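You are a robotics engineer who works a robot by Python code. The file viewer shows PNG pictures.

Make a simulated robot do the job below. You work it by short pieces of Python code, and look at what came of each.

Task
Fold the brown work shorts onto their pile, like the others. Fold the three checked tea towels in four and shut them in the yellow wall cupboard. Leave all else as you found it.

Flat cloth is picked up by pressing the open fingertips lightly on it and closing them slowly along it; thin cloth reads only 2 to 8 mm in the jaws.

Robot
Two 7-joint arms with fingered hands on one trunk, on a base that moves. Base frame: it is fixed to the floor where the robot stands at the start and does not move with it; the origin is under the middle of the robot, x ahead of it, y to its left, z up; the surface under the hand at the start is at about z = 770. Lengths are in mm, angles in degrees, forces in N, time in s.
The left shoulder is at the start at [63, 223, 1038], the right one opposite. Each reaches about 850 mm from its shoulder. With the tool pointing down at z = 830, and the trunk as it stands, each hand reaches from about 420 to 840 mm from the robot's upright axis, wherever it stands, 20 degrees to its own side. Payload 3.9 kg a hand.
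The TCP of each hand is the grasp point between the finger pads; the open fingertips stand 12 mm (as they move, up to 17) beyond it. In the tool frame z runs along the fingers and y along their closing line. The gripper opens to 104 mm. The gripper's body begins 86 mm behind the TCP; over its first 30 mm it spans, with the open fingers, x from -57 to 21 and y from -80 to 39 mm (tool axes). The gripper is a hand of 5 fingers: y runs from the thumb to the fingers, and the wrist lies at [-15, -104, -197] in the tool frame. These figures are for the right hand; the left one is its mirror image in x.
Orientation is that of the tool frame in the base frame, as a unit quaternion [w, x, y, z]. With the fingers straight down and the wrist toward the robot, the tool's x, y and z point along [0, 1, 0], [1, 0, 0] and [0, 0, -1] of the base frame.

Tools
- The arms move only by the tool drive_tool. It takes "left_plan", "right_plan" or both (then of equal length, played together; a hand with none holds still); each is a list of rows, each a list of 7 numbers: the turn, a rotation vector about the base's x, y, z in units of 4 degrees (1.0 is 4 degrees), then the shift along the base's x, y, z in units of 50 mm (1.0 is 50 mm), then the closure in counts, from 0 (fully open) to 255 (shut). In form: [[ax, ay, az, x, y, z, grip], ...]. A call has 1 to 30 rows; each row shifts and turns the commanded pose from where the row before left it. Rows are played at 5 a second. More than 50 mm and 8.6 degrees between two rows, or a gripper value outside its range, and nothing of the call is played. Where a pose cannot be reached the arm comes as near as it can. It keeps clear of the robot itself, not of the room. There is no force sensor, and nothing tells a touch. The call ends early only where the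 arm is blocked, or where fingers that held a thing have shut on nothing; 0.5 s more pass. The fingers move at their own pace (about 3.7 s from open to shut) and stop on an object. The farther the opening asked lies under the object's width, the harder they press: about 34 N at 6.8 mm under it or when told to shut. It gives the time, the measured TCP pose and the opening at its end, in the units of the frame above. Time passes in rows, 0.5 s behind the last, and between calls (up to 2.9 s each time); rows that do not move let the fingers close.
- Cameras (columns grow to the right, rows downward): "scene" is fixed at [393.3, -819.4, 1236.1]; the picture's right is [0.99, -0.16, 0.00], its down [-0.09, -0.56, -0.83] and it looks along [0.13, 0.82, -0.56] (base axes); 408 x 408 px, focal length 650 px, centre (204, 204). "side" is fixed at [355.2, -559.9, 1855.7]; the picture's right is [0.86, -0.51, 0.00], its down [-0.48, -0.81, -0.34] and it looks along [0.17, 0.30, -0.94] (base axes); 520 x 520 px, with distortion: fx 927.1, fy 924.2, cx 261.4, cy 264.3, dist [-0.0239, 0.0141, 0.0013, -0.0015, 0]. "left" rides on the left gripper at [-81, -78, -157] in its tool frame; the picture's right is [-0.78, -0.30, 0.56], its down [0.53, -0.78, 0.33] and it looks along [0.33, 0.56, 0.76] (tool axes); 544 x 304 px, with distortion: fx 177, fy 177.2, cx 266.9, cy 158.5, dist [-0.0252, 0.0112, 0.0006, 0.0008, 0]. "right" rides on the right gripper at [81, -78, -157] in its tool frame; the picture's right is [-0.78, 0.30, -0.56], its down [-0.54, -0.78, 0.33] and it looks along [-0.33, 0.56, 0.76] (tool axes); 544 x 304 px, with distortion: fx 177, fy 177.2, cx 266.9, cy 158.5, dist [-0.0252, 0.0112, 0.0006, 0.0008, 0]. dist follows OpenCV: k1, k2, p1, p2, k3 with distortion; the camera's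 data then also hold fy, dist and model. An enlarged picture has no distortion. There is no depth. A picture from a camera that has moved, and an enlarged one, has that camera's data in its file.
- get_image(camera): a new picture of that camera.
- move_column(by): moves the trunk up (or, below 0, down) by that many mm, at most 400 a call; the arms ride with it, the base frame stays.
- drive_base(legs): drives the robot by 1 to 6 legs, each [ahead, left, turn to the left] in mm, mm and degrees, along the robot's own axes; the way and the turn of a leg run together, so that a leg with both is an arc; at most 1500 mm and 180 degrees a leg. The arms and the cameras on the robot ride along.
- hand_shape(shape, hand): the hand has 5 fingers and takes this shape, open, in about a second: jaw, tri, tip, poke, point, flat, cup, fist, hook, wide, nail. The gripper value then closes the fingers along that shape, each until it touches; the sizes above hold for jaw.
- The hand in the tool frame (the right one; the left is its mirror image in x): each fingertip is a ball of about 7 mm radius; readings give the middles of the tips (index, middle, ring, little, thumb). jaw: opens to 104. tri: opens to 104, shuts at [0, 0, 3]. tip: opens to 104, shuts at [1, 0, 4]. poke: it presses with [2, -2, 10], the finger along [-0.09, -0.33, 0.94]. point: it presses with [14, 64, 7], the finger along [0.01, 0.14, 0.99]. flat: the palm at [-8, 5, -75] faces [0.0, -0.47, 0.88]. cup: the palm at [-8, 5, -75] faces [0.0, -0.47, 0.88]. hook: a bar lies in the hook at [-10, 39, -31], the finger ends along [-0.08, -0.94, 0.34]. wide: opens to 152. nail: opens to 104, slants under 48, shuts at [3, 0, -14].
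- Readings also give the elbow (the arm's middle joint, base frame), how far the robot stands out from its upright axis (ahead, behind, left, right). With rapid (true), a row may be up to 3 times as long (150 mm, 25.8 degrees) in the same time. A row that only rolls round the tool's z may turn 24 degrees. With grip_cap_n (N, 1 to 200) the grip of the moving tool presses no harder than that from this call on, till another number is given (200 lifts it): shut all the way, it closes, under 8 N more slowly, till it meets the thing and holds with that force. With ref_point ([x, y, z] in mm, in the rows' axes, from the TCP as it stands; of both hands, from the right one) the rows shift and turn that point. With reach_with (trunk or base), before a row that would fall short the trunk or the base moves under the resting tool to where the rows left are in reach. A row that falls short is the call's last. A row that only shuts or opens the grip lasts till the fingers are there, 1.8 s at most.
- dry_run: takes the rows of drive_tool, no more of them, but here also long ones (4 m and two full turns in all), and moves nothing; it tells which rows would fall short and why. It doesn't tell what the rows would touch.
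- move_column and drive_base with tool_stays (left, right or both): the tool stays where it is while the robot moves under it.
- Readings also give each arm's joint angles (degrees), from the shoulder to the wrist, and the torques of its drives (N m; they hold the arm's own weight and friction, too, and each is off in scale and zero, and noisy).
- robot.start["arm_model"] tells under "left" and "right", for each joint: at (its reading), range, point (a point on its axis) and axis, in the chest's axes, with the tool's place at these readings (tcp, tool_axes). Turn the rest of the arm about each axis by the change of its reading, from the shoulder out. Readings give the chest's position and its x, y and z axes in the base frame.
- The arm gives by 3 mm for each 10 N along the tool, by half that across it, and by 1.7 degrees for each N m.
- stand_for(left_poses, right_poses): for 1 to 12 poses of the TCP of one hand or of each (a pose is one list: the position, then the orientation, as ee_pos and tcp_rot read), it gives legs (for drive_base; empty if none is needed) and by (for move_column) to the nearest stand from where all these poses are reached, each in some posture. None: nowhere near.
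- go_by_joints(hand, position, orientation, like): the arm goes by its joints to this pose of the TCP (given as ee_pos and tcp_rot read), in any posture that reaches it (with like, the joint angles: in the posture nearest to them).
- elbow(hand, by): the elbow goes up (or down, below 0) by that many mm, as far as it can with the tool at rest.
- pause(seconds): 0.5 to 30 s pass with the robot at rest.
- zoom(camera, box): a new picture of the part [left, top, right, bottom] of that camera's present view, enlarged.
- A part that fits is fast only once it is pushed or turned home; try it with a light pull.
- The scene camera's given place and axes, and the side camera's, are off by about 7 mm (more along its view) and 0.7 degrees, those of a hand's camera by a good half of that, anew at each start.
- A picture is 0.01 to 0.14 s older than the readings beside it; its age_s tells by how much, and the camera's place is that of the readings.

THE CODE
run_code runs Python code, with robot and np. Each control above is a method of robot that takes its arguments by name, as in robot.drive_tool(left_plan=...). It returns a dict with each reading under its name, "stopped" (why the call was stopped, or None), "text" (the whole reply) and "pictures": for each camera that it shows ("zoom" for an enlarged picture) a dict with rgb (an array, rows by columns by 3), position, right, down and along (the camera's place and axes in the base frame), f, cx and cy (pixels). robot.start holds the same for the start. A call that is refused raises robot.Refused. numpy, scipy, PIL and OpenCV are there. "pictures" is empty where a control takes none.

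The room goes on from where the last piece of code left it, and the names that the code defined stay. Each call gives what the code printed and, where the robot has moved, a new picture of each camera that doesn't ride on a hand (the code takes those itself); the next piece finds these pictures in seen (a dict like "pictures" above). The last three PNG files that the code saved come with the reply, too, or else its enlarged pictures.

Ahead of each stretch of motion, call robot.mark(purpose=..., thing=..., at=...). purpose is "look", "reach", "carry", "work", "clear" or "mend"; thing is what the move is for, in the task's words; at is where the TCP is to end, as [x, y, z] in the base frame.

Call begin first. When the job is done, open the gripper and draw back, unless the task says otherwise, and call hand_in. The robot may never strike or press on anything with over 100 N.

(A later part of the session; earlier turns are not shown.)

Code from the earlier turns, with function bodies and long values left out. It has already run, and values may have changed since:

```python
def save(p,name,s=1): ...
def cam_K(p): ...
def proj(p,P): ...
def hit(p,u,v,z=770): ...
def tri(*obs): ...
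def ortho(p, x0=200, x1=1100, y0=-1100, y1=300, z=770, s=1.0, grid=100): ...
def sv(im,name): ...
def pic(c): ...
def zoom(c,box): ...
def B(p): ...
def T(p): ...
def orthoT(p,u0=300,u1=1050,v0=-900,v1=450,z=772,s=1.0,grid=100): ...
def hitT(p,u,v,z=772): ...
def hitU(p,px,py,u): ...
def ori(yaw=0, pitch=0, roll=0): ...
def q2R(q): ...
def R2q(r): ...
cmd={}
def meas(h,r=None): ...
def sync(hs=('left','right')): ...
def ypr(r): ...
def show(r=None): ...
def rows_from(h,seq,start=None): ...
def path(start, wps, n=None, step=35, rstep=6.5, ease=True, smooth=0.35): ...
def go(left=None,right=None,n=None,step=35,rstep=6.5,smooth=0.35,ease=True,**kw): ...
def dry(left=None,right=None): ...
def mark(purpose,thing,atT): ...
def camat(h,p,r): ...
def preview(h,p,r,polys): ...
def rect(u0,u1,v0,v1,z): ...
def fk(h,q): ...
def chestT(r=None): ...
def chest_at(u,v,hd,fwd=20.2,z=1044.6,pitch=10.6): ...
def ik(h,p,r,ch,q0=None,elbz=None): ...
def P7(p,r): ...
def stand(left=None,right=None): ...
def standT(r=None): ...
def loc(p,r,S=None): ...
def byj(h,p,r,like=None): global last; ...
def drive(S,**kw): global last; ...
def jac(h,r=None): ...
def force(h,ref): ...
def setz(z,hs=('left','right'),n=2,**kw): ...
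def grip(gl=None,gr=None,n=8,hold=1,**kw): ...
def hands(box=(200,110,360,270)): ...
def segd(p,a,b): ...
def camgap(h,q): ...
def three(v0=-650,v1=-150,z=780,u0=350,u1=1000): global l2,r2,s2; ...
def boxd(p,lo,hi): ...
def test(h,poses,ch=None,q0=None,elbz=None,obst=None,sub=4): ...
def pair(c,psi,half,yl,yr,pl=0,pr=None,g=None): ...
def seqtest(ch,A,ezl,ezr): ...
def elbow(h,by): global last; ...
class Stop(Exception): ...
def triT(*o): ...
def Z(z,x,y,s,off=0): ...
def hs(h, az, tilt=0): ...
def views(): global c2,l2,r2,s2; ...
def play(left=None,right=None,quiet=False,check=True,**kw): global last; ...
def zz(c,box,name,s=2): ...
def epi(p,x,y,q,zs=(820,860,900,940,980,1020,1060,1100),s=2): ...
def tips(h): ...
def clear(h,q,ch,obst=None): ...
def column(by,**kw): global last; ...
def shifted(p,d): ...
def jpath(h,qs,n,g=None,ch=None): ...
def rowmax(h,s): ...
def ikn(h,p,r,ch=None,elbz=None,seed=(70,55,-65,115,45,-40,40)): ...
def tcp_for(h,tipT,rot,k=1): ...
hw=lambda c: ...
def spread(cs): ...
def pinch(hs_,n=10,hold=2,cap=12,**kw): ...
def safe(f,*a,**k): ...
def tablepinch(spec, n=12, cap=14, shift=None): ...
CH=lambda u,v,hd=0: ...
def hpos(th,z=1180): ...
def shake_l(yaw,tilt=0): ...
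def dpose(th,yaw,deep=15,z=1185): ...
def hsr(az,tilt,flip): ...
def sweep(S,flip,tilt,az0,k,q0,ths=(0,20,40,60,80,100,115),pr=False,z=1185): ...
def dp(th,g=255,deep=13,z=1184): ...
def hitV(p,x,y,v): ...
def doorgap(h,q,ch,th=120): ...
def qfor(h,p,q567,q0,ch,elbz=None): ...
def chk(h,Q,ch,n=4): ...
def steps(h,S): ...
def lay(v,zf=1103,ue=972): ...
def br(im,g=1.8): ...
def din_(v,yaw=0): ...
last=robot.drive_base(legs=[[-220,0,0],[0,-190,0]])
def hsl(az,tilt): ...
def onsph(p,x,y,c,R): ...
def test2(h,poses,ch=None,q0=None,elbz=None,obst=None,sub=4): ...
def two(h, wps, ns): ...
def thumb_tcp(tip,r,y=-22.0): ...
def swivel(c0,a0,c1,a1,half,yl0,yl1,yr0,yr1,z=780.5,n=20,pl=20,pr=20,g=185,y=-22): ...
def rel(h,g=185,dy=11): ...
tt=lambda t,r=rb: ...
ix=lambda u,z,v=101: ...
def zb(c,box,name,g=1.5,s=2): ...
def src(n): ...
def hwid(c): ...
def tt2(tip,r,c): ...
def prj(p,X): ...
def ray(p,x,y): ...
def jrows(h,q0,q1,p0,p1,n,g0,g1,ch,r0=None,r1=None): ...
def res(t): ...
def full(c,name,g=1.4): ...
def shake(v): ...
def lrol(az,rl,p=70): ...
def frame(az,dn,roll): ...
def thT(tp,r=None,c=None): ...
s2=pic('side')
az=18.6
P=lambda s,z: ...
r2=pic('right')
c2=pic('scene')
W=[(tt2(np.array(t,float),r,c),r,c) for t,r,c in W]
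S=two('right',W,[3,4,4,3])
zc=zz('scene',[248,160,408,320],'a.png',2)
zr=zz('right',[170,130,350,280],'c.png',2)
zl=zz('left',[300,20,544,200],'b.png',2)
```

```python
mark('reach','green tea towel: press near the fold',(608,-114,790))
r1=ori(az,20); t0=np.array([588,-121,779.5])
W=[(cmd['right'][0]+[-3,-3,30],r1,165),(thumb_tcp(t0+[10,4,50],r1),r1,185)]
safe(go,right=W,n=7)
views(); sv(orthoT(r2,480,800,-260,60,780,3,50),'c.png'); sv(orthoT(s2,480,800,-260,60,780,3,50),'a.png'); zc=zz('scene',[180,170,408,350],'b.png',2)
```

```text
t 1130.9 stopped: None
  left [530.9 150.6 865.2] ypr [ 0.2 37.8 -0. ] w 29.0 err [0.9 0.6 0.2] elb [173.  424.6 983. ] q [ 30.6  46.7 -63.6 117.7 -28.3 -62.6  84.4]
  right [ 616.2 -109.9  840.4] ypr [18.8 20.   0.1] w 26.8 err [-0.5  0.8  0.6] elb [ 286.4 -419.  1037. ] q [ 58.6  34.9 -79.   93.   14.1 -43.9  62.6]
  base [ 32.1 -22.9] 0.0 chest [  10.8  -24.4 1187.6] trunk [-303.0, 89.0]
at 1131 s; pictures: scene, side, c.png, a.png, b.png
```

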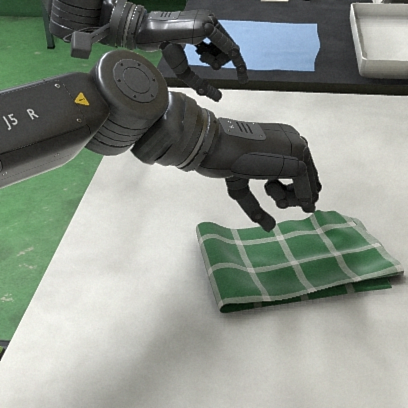

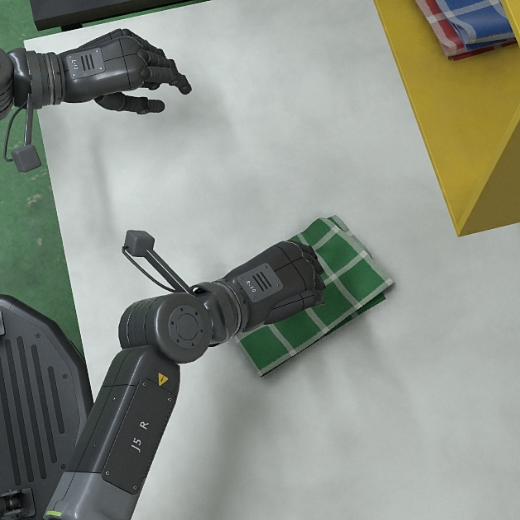

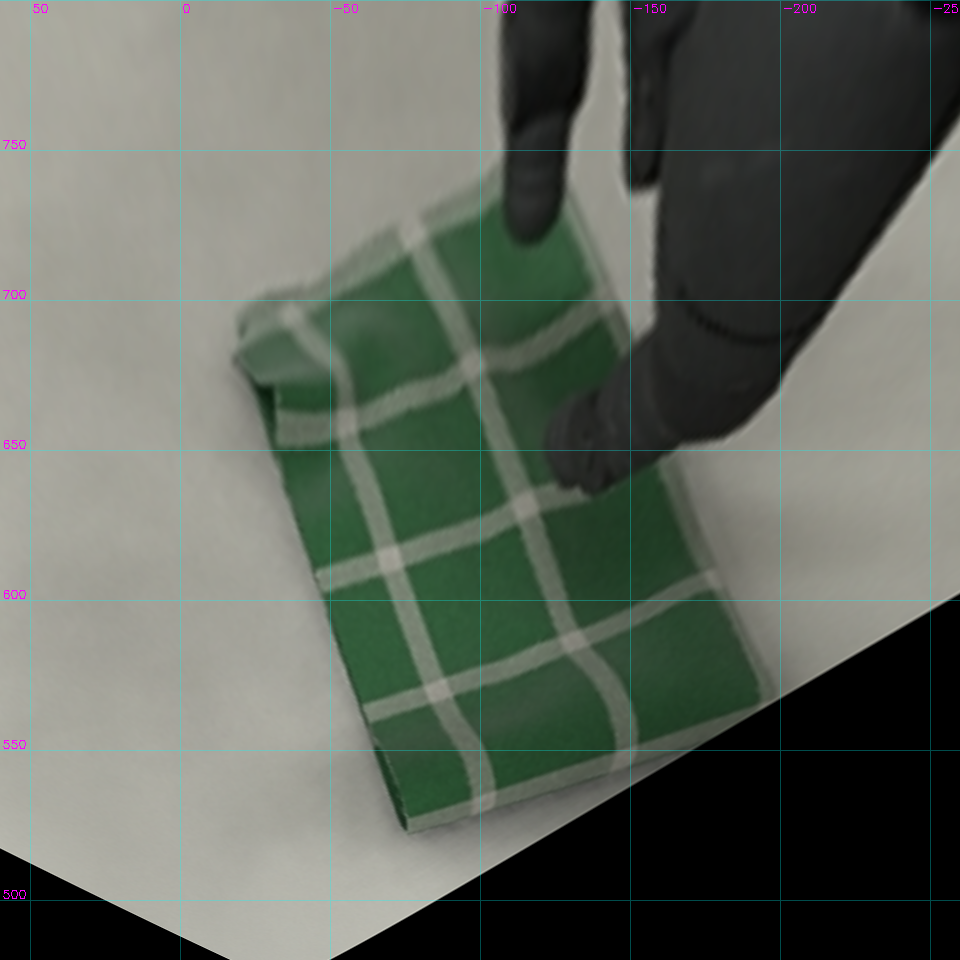

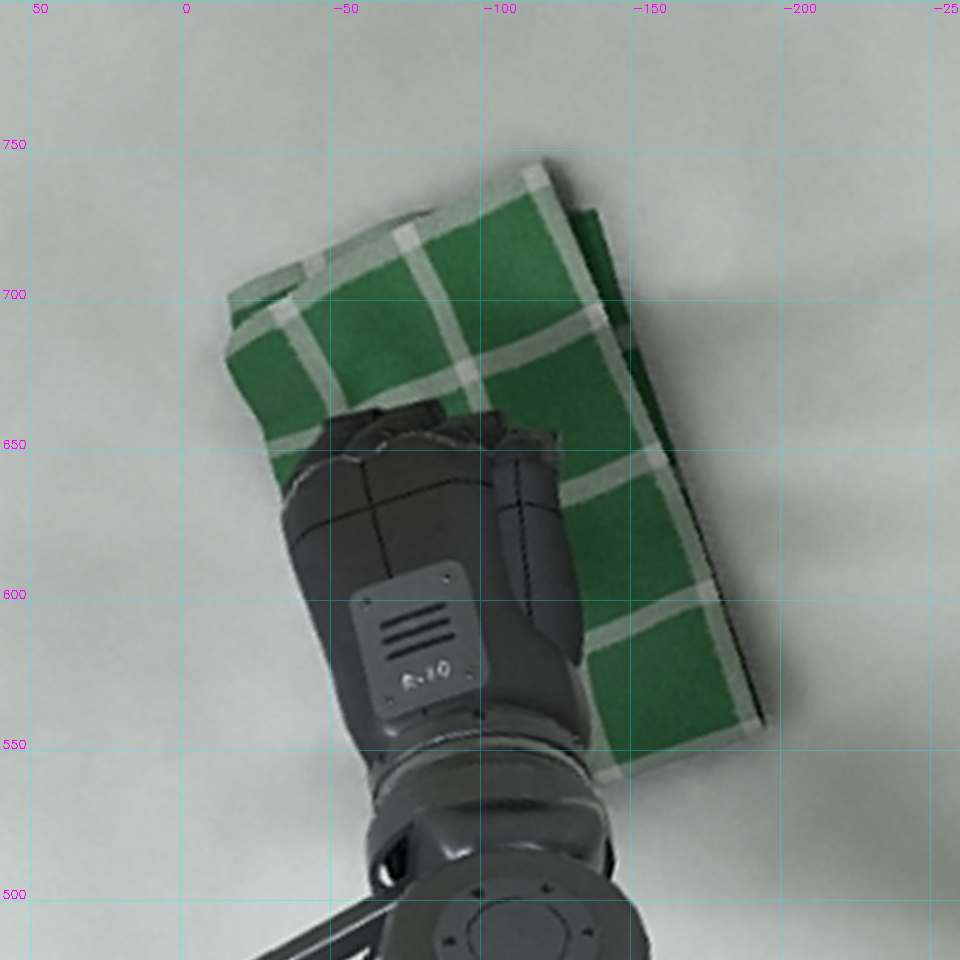

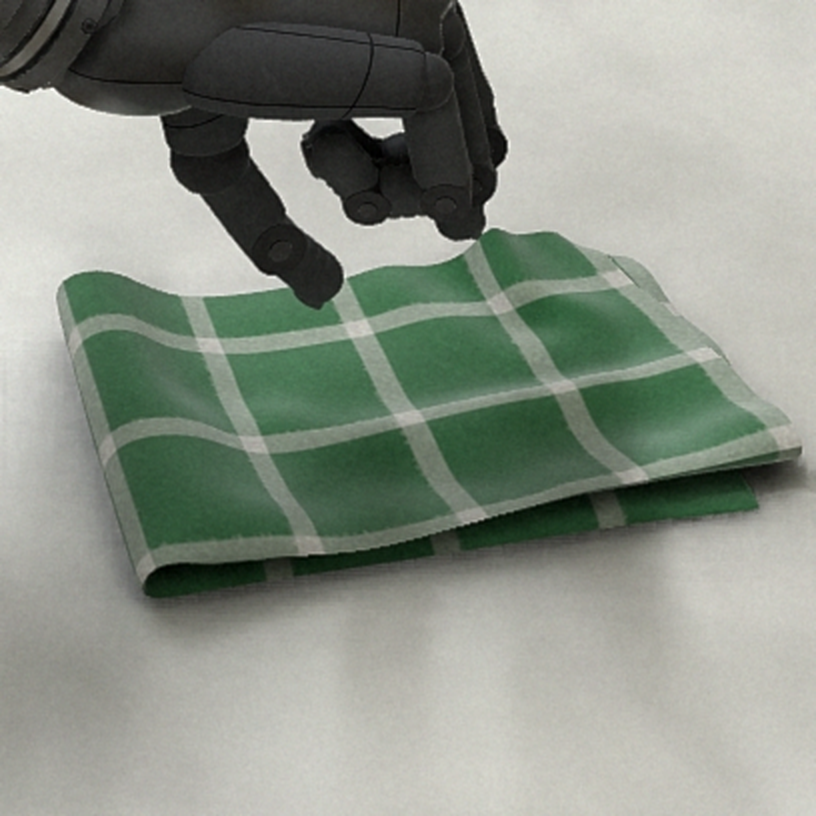

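```python
t0=np.array([588,-121,778.3]); t1=np.array([384,-163,778.3]); r1=ori(az,20); r2_=ori(12,24)
mark('carry','green tea towel: slide to the table edge',thumb_tcp(t1,r2_))
go(right=[(thumb_tcp(t0+[0,0,13],r1),r1,185)],n=3,quiet=True); ref=last
play(right=[(thumb_tcp(t0+[0,0,5],r1),r1,185),(thumb_tcp(t0,r1),r1,185)],quiet=True)
f_=force('right',ref); print(f_,tips('right')[4])
if f_[2]>1.2:
    safe(go,right=[(thumb_tcp(t1,r2_),r2_,185)],n=12)
    views(); sv(orthoT(s2,280,680,-330,90,780,2,50),'c.png'); sv(orthoT(r2,280,680,-330,90,780,2,50),'a.png')
```

```text
[ 0.1 -0.2  3.5] [ 588.1 -118.9  781.3]
t 1135.9 stopped: None
  left [529.7 150.8 865.5] ypr [ 0.2 37.8 -0. ] w 29.0 err [-0.3  0.8  0.5] elb [172.1 424.4 984. ] q [ 30.4  46.7 -63.6 117.6 -28.4 -62.6  84.5]
  right [ 402.4 -157.   793. ] ypr [12.1 24.   0. ] w 28.0 err [-0.1  2.1  3. ] elb [ 143.9 -491.4  990. ] q [ 26.   51.5 -76.8 126.9 -26.6 -62.1  83.5]
  base [ 32.1 -22.9] 0.0 chest [   9.5  -24.2 1188.3] trunk [-303.0, 89.0]
at 1136 s; pictures: scene, side, b.png, c.png, a.png
```

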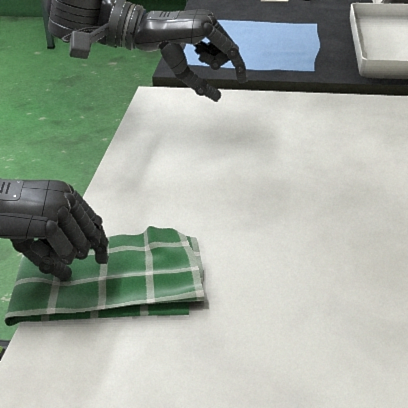

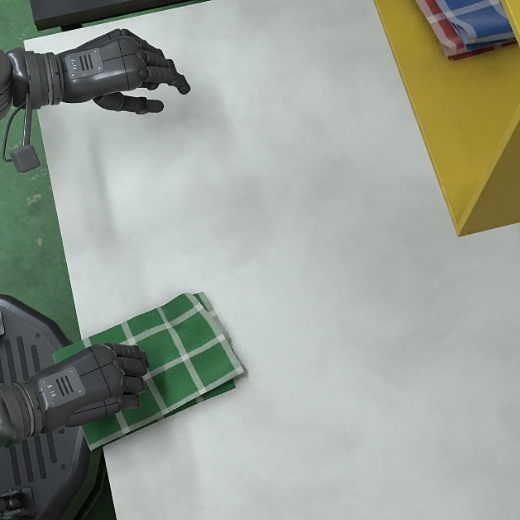

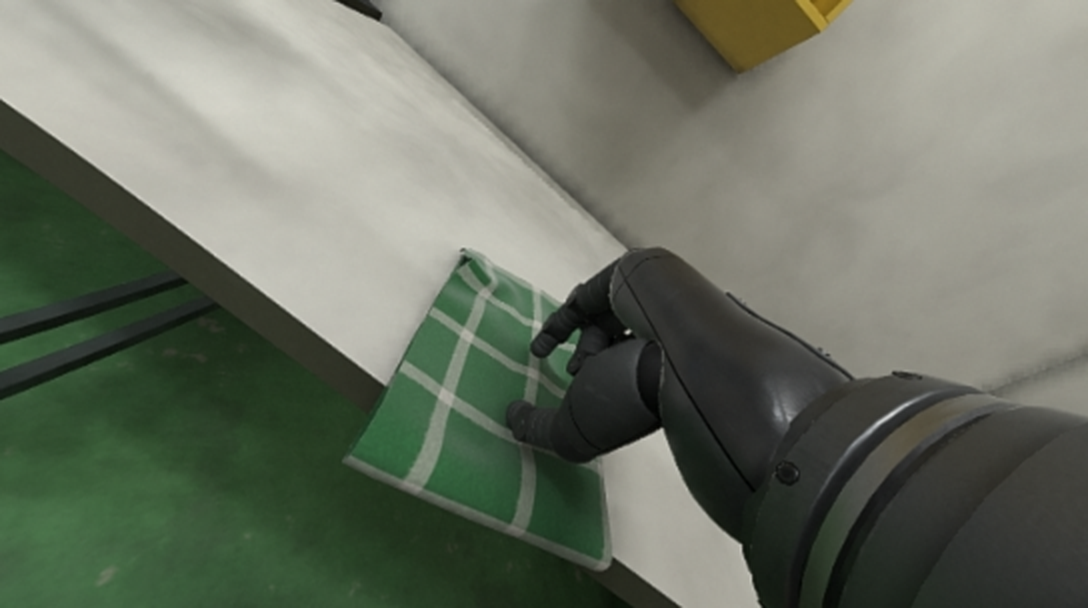

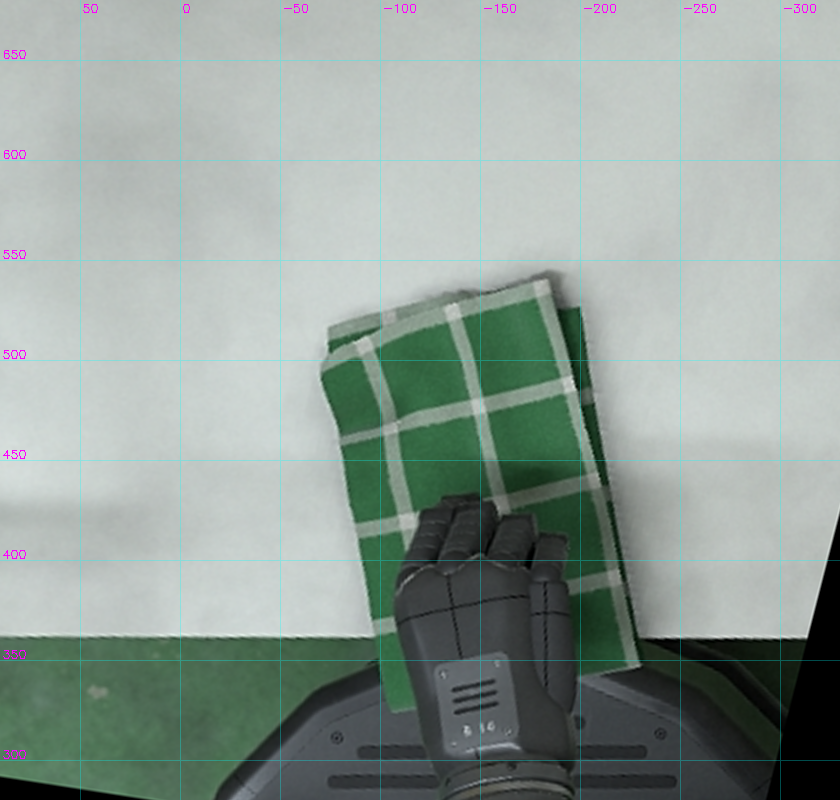

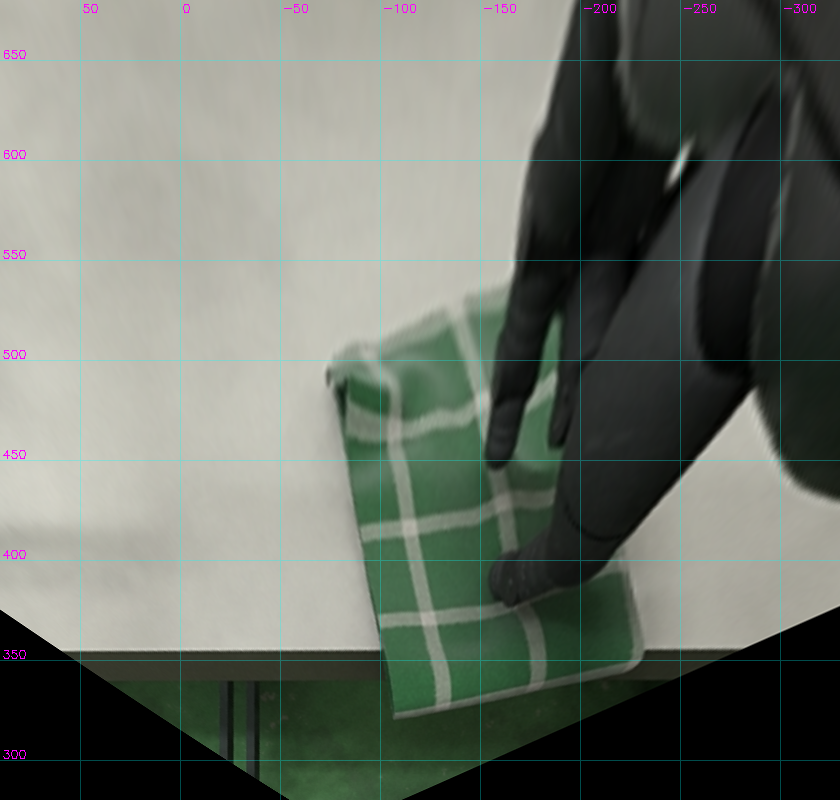

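```python
az=10.5; a=np.radians(az); d=np.array([np.cos(a),np.sin(a),0]); E0=np.array([335.5,-172.5,0.])
mark('reach','green tea towel: folded edge',P(14,777))
r_=ori(12,57)
W=[(cmd['right'][0]+[-8,-3,35],ori(12,30),170),(P(-25,815),ori(12,48),145),(P(-26,778),r_,140),(P(-6,773),r_,140),(P(15.5,772),r_,145)]
test2('right',W)
S=path(cmd['right'],W,14,smooth=0.25)
safe(play,right=S,quiet=True)
zr=zz('right',[170,110,330,250],'a.png',2); zc=zz('scene',[0,220,110,330],'b.png',2); print(tips('right')[[0,4]])
```

```text
r [ 394. -162.  825.] e 0.0 q [ 23.  55. -76. 132. -35. -63.  87.] elb [ 129. -502. 1000.] cam 107 cup/table [389  59] door 466
   r [ 311. -177.  815.] e 0.0 q [  7.  57. -85. 126. -82. -71. 110.] elb [  68. -510.  995.] cam 107 cup/table [419  80] door 489
   r [ 310. -177.  778.] e 0.0 q [  6.  51. -87. 110. -95. -77. 122.] elb [  67. -487.  968.] cam 107 cup/table [508  65] door 541
   r [ 330. -174.  773.] e 0.0 q [  8.  50. -86. 108. -93. -75. 123.] elb [  75. -482.  963.] cam 107 cup/table [516  62] door 549
   r [ 351. -170.  772.] e 0.0 q [ 10.  48. -85. 107. -91. -73. 123.] elb [  84. -478.  959.] cam 107 cup/table [498  51] door 537
[[ 368.8 -164.   793.5]
 [ 335.2 -171.3  745.6]]
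at 1140 s; pictures: scene, side, a.png, b.png
```

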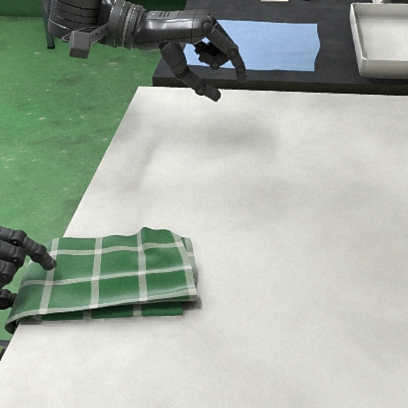

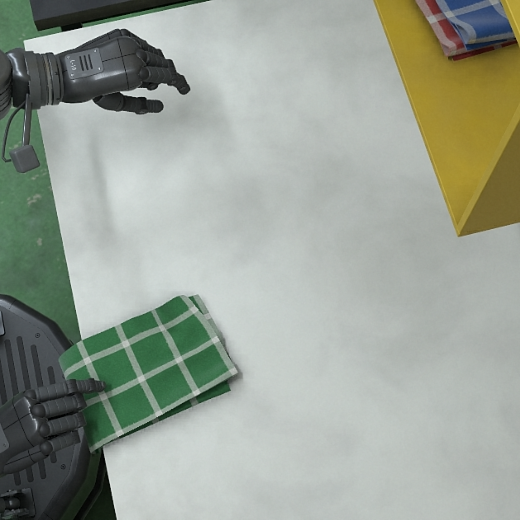

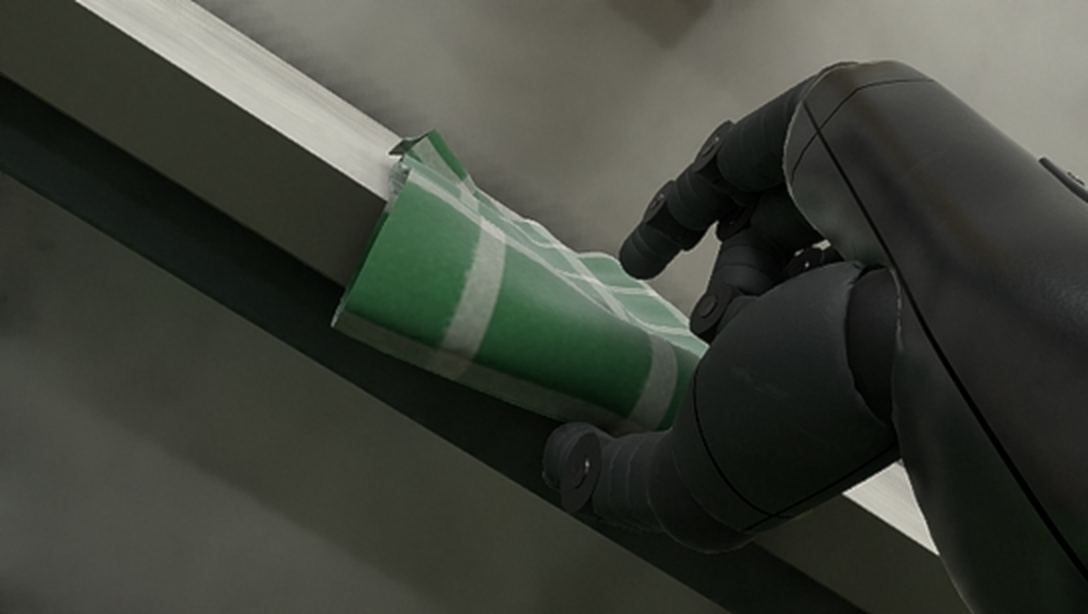

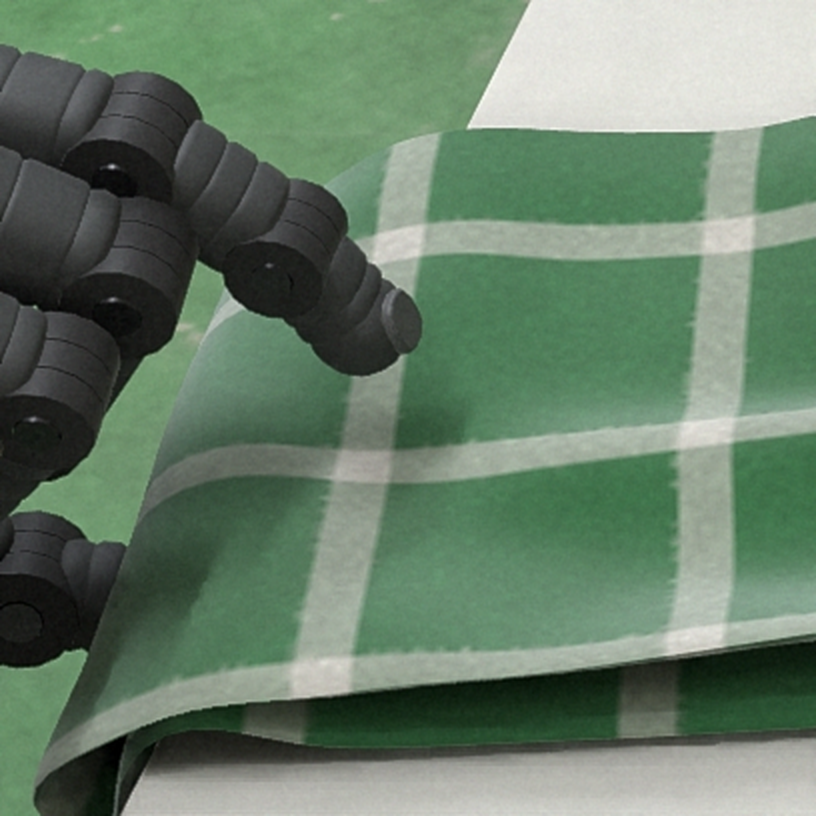

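```python
zs=zz('side',[45,335,165,455],'c.png',2)
zc2=zz('scene',[0,270,70,345],'b.png',2)
for nm,x,y,v in (('open edge apex',333,326,-109),('s33 low',440,375,-141),('s33 band top',455,335,-141),('s83 band top',645,405,-190),('s83 low',625,436,-190),('mid low',545,415,-170)):
    print(nm,hitV(zr,x/2,y/2,v))
print(tips('right'))
```

```text
open edge apex [ 338.7 -109.   745.2]
s33 low [ 458.4 -141.   718.3]
s33 band top [ 548.9 -141.   715.8]
s83 band top [ 378.6 -190.   761.8]
s83 low [ 378.2 -190.   751.4]
mid low [ 391.8 -170.   741.4]
[[ 368.8 -164.   793.5]
 [ 311.5 -185.1  795.1]
 [ 306.2 -202.8  796.5]
 [ 303.  -215.6  799.5]
 [ 335.2 -171.3  745.6]]
at 1140 s; pictures: c.png, b.png
```

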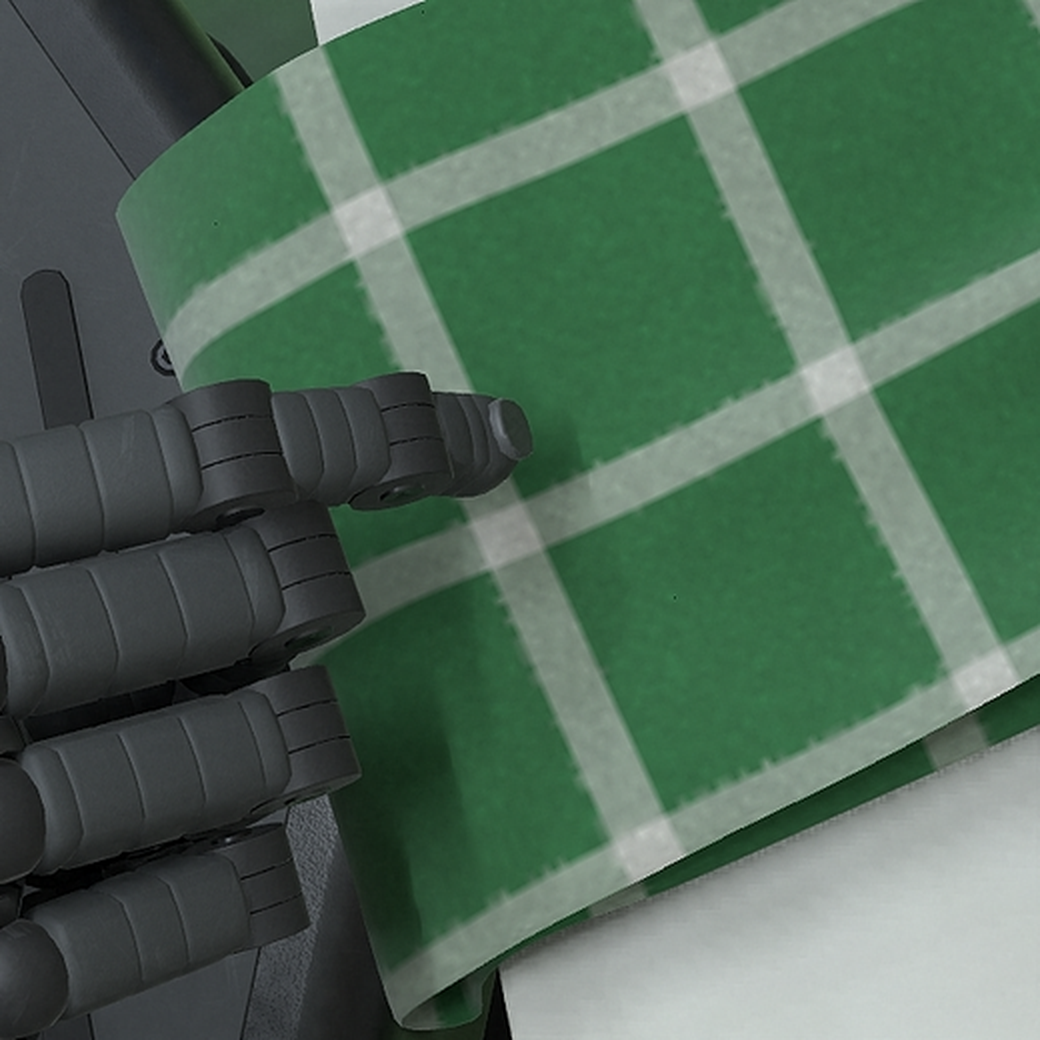

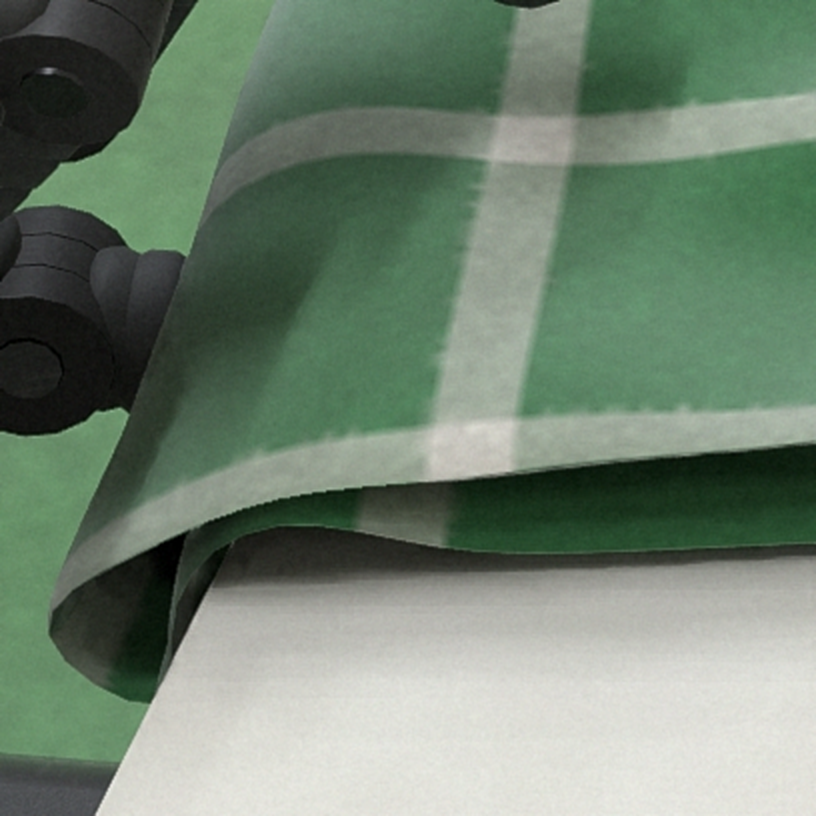

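```python
print(cmd['right'][0],tt2(tips('right')[4],r_,145))
vt=-171.3
TP=[((335.5,vt,741),59,140),((342,vt+1,739),61,138),((350,vt+2,739.5),62,138)]
S=[(tt2(np.array(t)+[0,-1.5,0],ori(12,p),c),ori(12,p),c) for t,p,c in TP]
print([s[0].round(1) for s in S], [ (s[0]+s[1].apply([0,hwid(s[2]),3])).round(1) for s in S])
test2('right',S)
safe(play,right=S)
zr=zz('right',[170,110,330,250],'a.png',2); zc2=zz('scene',[0,270,70,345],'b.png',2); print(tips('right')[[0,4]])
```

```text
[ 350.7 -169.7  772. ] [ 348.4 -168.5  771.8]
[array([ 348.2, -170.1,  768.5]), array([ 354. , -169.3,  767.3]), array([ 361.5, -168.4,  768. ])] [array([ 366. , -166.3,  792.9]), array([ 371.1, -165.6,  792.7]), array([ 378.2, -164.8,  793.7])]
   r [ 348. -170.  769.] e 0.0 q [  9.  47. -84. 105. -94. -74. 125.] elb [  80. -474.  954.] cam 107 cup/table [499  52] door 537
   r [ 354. -169.  767.] e 0.0 q [  9.  46. -84. 103. -96. -74. 127.] elb [  83. -469.  950.] cam 107 cup/table [503  46] door 540
   r [ 362. -168.  768.] e 0.0 q [ 10.  46. -84. 101. -96. -74. 128.] elb [  86. -466.  948.] cam 107 cup/table [497  39] door 536
t 1141.2 stopped: None
  left [529.5 150.7 865.6] ypr [ 0.2 37.8 -0. ] w 29.0 err [-0.5  0.7  0.6] elb [172.1 424.4 983. ] q [ 30.5  46.7 -63.6 117.7 -28.3 -62.7  84.4]
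  right [ 360.7 -166.4  768.3] ypr [12.2 61.8 -0.1] w 47.8 err [-0.8  2.   0.3] elb [  86.  -467.5  946. ] q [  9.9  45.5 -83.5 101.9 -96.3 -74.2 126.7]
  base [ 32.1 -22.9] 0.0 chest [   9.3  -24.4 1187.6] trunk [-303.0, 89.0]
[[ 378.4 -162.   794.4]
 [ 348.5 -168.9  738.8]]
at 1141 s; pictures: scene, side, a.png, b.png
```

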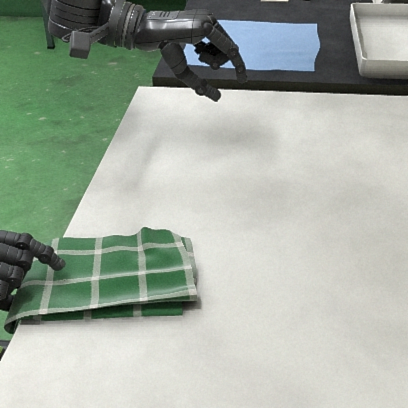

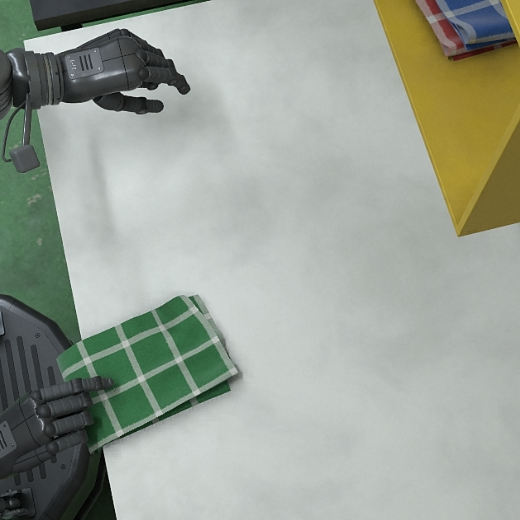

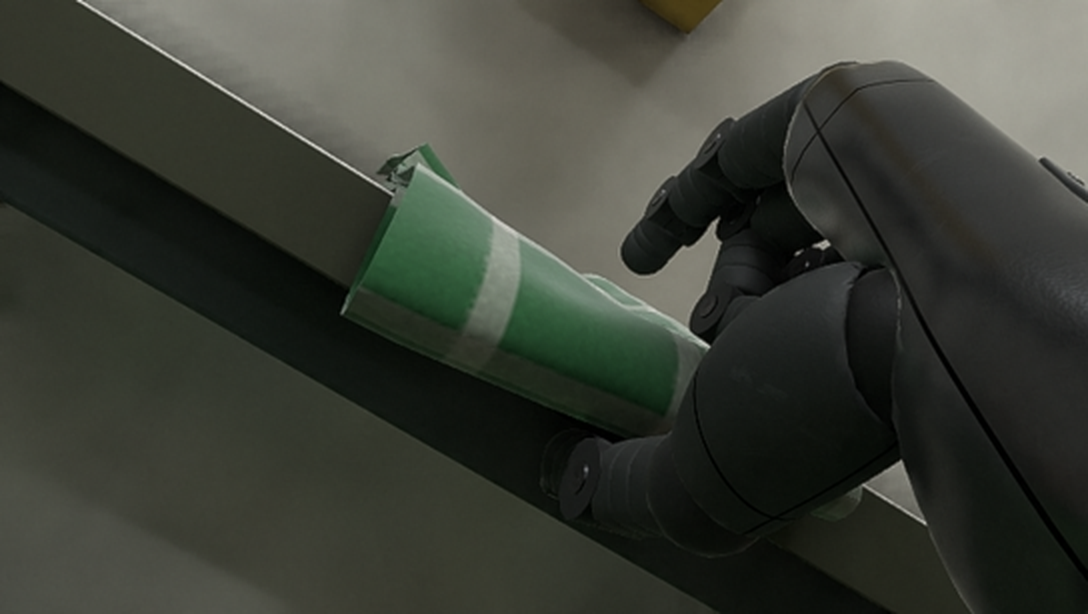

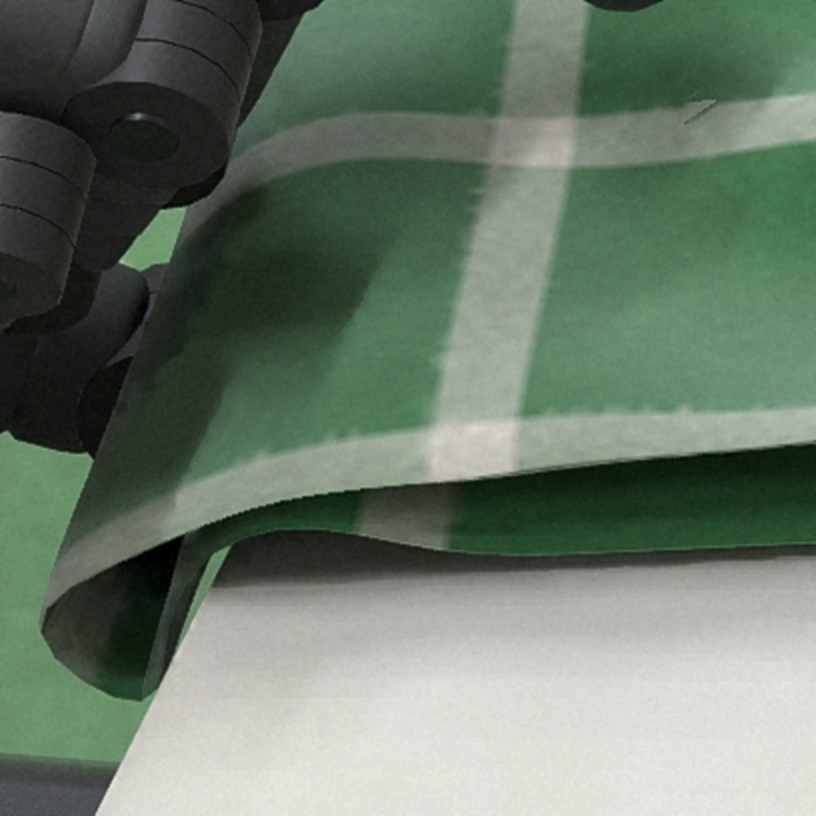

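```python
S=[]
for i in range(1,10):
    t=i/9; c=138+117*t; rr=ori(12,62-4*t)
    tip=np.array([352-1.0*t,-170.6,739.5+(769.5-739.5)*t])
    S.append((tt2(tip,rr,c),rr,c))
S+=[S[-1]]*3
print([s[0].round(1) for s in S[::2]], [ (s[0]+s[1].apply([0,hwid(s[2]),3])).round(1) for s in S[::2]])
safe(play,right=S,grip_cap_n=14); cmd['right']=S[-1]
zr=zz('right',[170,110,330,250],'a.png',2); zc2=zz('scene',[0,240,100,345],'b.png',2); s2=pic('side'); sv(orthoT(s2,280,600,-290,0,780,3,50),'c.png'); print(tips('right')[[0,4]])
```

```text
[array([ 362.4, -168.4,  768.9]), array([ 360. , -168.8,  770.8]), array([ 357.5, -169.3,  772.7]), array([ 354.8, -169.8,  774.7]), array([ 352. , -170.4,  776.8]), array([ 352. , -170.4,  776.8])] [array([ 378. , -165. ,  792.2]), array([ 373.4, -166. ,  789.1]), array([ 368.6, -167. ,  786.2]), array([ 363.4, -168. ,  783.5]), array([ 358. , -169.1,  780.9]), array([ 358. , -169.1,  780.9])]
t 1144.1 stopped: None
  left [529.4 150.7 865.6] ypr [ 0.2 37.8 -0. ] w 29.0 err [-0.6  0.7  0.6] elb [172.1 424.4 983. ] q [ 30.5  46.7 -63.6 117.7 -28.3 -62.7  84.4]
  right [ 351.3 -168.7  777.1] ypr [12.1 58.  -0.1] w 10.2 err [-0.7  1.7  0.3] elb [  81.1 -479.3  957. ] q [  8.9  48.4 -83.1 108.  -92.3 -72.  122.3]
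  base [ 32.1 -22.9] 0.0 chest [   9.2  -24.4 1187.6] trunk [-303.0, 89.0]
[[ 358.6 -166.4  783. ]
 [ 347.5 -168.9  767.3]]
at 1144 s; pictures: scene, side, a.png, b.png, c.png
```

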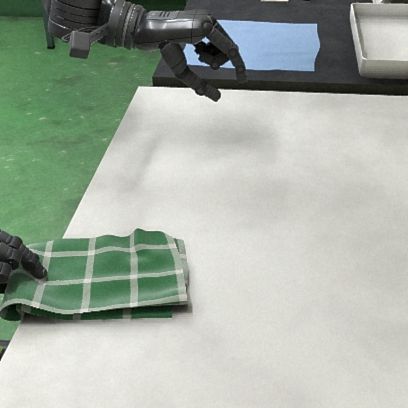

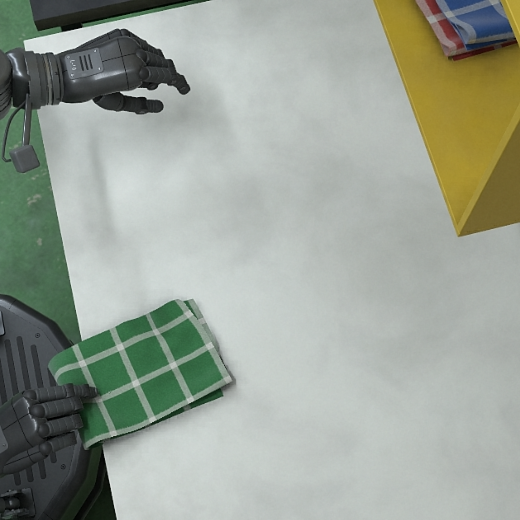

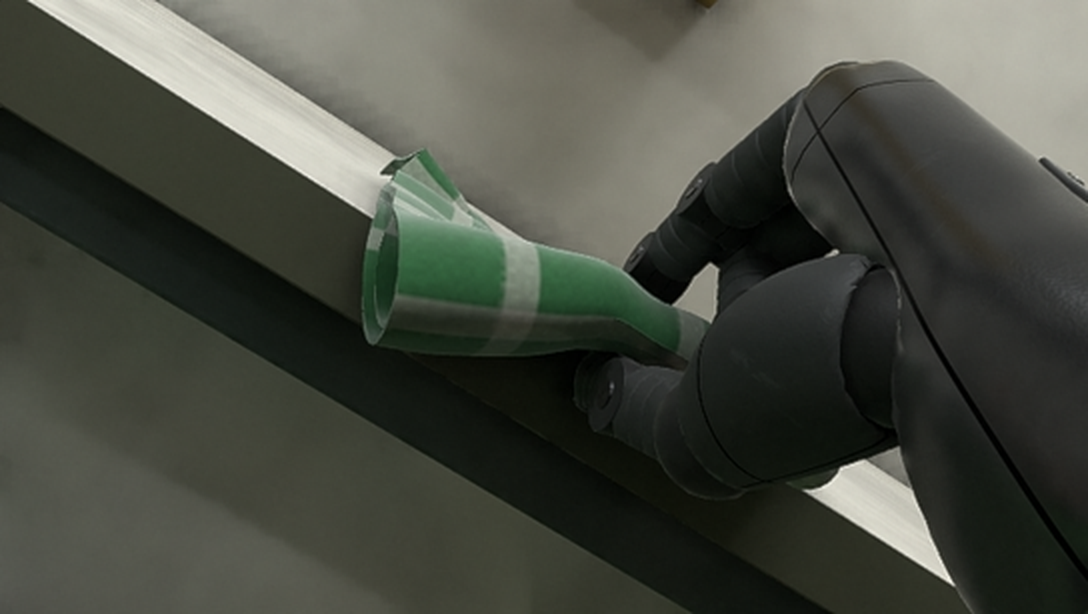

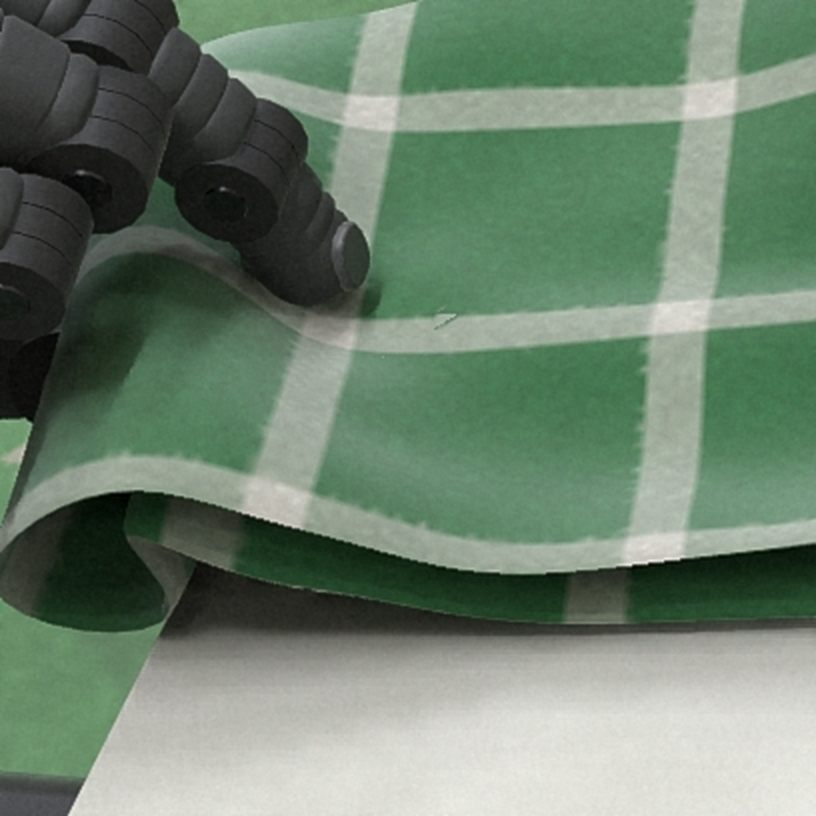

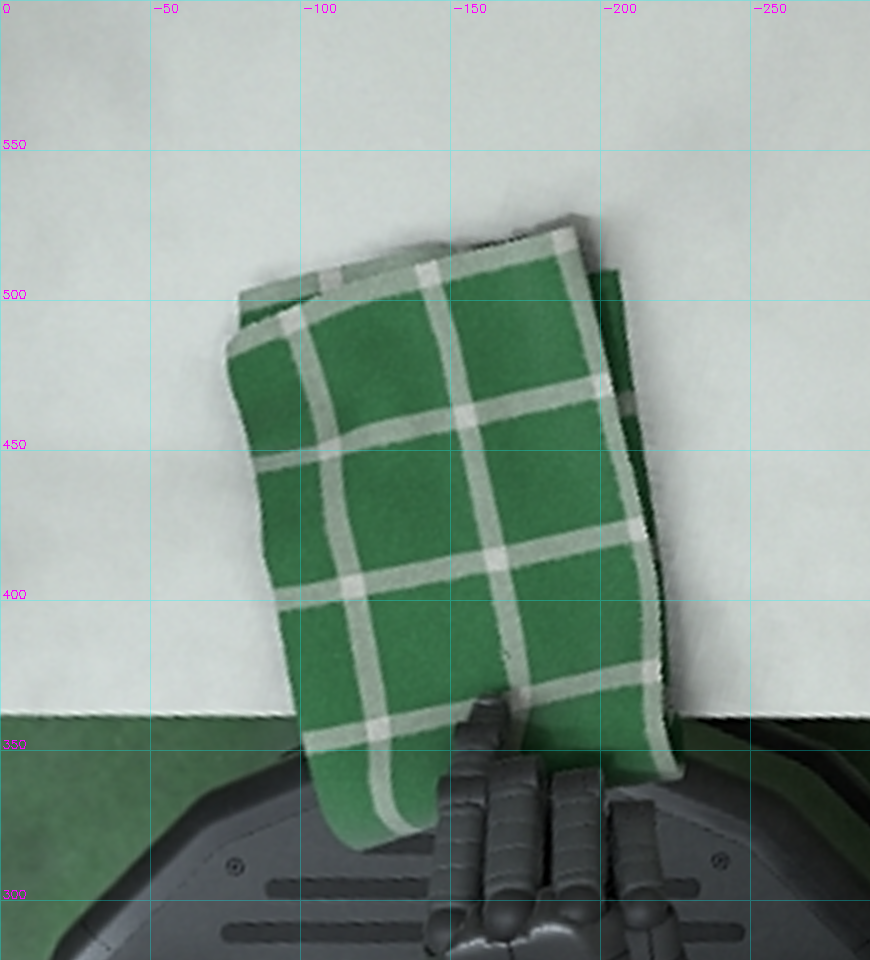

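```python
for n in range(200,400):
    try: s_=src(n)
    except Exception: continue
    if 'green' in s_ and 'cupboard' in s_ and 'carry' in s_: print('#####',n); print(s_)
R=[((378,-164,850),ori(12,42),255),((465,-145,965),ori(10,25),255),((530,-112,1095),ori(6,24),255),((557,-100,1158),ori(4,24),255)]
q=test2('right',R)
for b in ((135,-23),(135,30),(135,65)):
    ch=CH(*b); print(b)
    test2('right',[((660,-100,1158),ori(2,24),255),((745,-100,1146),ori(0,25),255),((830,-100,1135),ori(0,28),255),((930,-100,1124),ori(0,31),255),((952,-100,1175),ori(0,45),175)],ch=ch,q0=q)
```

```text
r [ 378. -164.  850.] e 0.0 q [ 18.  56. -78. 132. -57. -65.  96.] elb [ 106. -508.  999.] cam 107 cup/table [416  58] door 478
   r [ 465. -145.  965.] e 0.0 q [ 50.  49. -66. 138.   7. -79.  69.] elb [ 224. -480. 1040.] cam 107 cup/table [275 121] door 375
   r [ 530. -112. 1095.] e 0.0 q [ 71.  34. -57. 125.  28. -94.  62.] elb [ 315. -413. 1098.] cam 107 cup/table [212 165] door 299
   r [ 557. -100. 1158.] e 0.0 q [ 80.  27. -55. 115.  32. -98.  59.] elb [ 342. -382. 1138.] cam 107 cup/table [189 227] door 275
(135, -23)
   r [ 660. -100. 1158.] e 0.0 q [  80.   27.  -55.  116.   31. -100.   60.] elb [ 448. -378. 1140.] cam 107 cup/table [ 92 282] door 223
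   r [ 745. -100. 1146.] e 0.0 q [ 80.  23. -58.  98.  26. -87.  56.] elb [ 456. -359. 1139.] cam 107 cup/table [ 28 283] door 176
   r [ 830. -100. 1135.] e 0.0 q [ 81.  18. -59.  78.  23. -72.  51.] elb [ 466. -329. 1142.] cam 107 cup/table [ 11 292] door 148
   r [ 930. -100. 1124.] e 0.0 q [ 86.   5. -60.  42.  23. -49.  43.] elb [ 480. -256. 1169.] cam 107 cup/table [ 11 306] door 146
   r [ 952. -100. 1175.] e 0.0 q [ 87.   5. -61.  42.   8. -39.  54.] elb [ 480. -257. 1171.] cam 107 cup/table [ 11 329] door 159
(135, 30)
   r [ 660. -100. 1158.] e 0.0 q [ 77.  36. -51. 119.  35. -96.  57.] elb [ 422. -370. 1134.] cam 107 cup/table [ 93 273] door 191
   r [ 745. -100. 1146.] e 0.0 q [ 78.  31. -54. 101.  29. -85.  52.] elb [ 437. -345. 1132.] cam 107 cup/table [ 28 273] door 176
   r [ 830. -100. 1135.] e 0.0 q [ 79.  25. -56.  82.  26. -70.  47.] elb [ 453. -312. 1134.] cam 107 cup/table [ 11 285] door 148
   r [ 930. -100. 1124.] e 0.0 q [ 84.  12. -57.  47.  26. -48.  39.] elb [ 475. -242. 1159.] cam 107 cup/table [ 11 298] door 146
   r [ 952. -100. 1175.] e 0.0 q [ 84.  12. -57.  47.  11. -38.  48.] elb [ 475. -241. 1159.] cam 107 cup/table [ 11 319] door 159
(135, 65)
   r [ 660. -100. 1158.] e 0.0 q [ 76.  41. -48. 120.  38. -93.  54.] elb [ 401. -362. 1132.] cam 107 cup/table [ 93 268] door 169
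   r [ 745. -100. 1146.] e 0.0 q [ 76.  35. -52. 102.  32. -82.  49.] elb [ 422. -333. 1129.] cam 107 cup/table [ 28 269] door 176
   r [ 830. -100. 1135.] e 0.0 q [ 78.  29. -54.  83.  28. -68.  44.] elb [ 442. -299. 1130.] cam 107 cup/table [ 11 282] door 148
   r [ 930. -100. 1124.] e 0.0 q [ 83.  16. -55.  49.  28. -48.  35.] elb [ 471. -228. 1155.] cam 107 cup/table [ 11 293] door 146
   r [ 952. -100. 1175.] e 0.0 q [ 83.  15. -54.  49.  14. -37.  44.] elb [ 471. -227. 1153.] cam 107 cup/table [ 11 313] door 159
at 1144 s; pictures: none, as the robot has not moved
```

```python
mark('carry','green tea towel into the yellow cupboard',(930,-99,1124))
R=[((378,-164,850),ori(11,42),255),((465,-145,965),ori(8,25),255),((530,-112,1095),ori(3,24),255),((557,-99,1158),ori(1,24),255)]
safe(go,right=R,n=17)
print(last['right_grip_width'])
if last['right_grip_width']>1: drive((135,-23,0))
views(); zr=zz('right',[130,100,350,300],'c.png',2); zz('scene',[150,0,408,250],'a.png',2)
```

```text
t 1149.0 stopped: None
  left [530.8 151.2 864.7] ypr [ 0.2 37.7 -0.1] w 29.0 err [ 0.8  1.2 -0.3] elb [172.  424.5 984. ] q [ 30.4  46.6 -63.7 117.5 -28.5 -62.5  84.6]
  right [ 557.2  -97.2 1157.4] ypr [ 1.  24.  -0.2] w 4.2 err [ 0.2  1.8 -0.6] elb [ 349.9 -361.1 1121. ] q [  76.7   23.   -51.2  115.2   26.5 -103.8   56.7]
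  base [ 32.1 -22.9] 0.0 chest [  10.9  -23.6 1188.9] trunk [-303.0, 89.0]
4.2
t 1150.9 stopped: None
  left [632.6 151.3 865.5] ypr [ 0.1 37.9 -0.1] w 29.0 err [0. 0. 0.] elb [274.  424.6 984. ] q [ 30.2  46.7 -63.6 117.6 -28.9 -62.5  84.8]
  right [ 658.5  -97.6 1158.1] ypr [ 1.  24.1 -0.3] w 4.2 err [0. 0. 0.] elb [ 452.1 -361.8 1121. ] q [  76.7   23.   -51.1  115.3   26.6 -103.9   56.7]
  base [133.9 -21.7] -0.1 chest [ 112.9  -23.6 1188.9] trunk [-303.0, 88.0]
at 1152 s; pictures: scene, side, b.png, c.png, a.png
```

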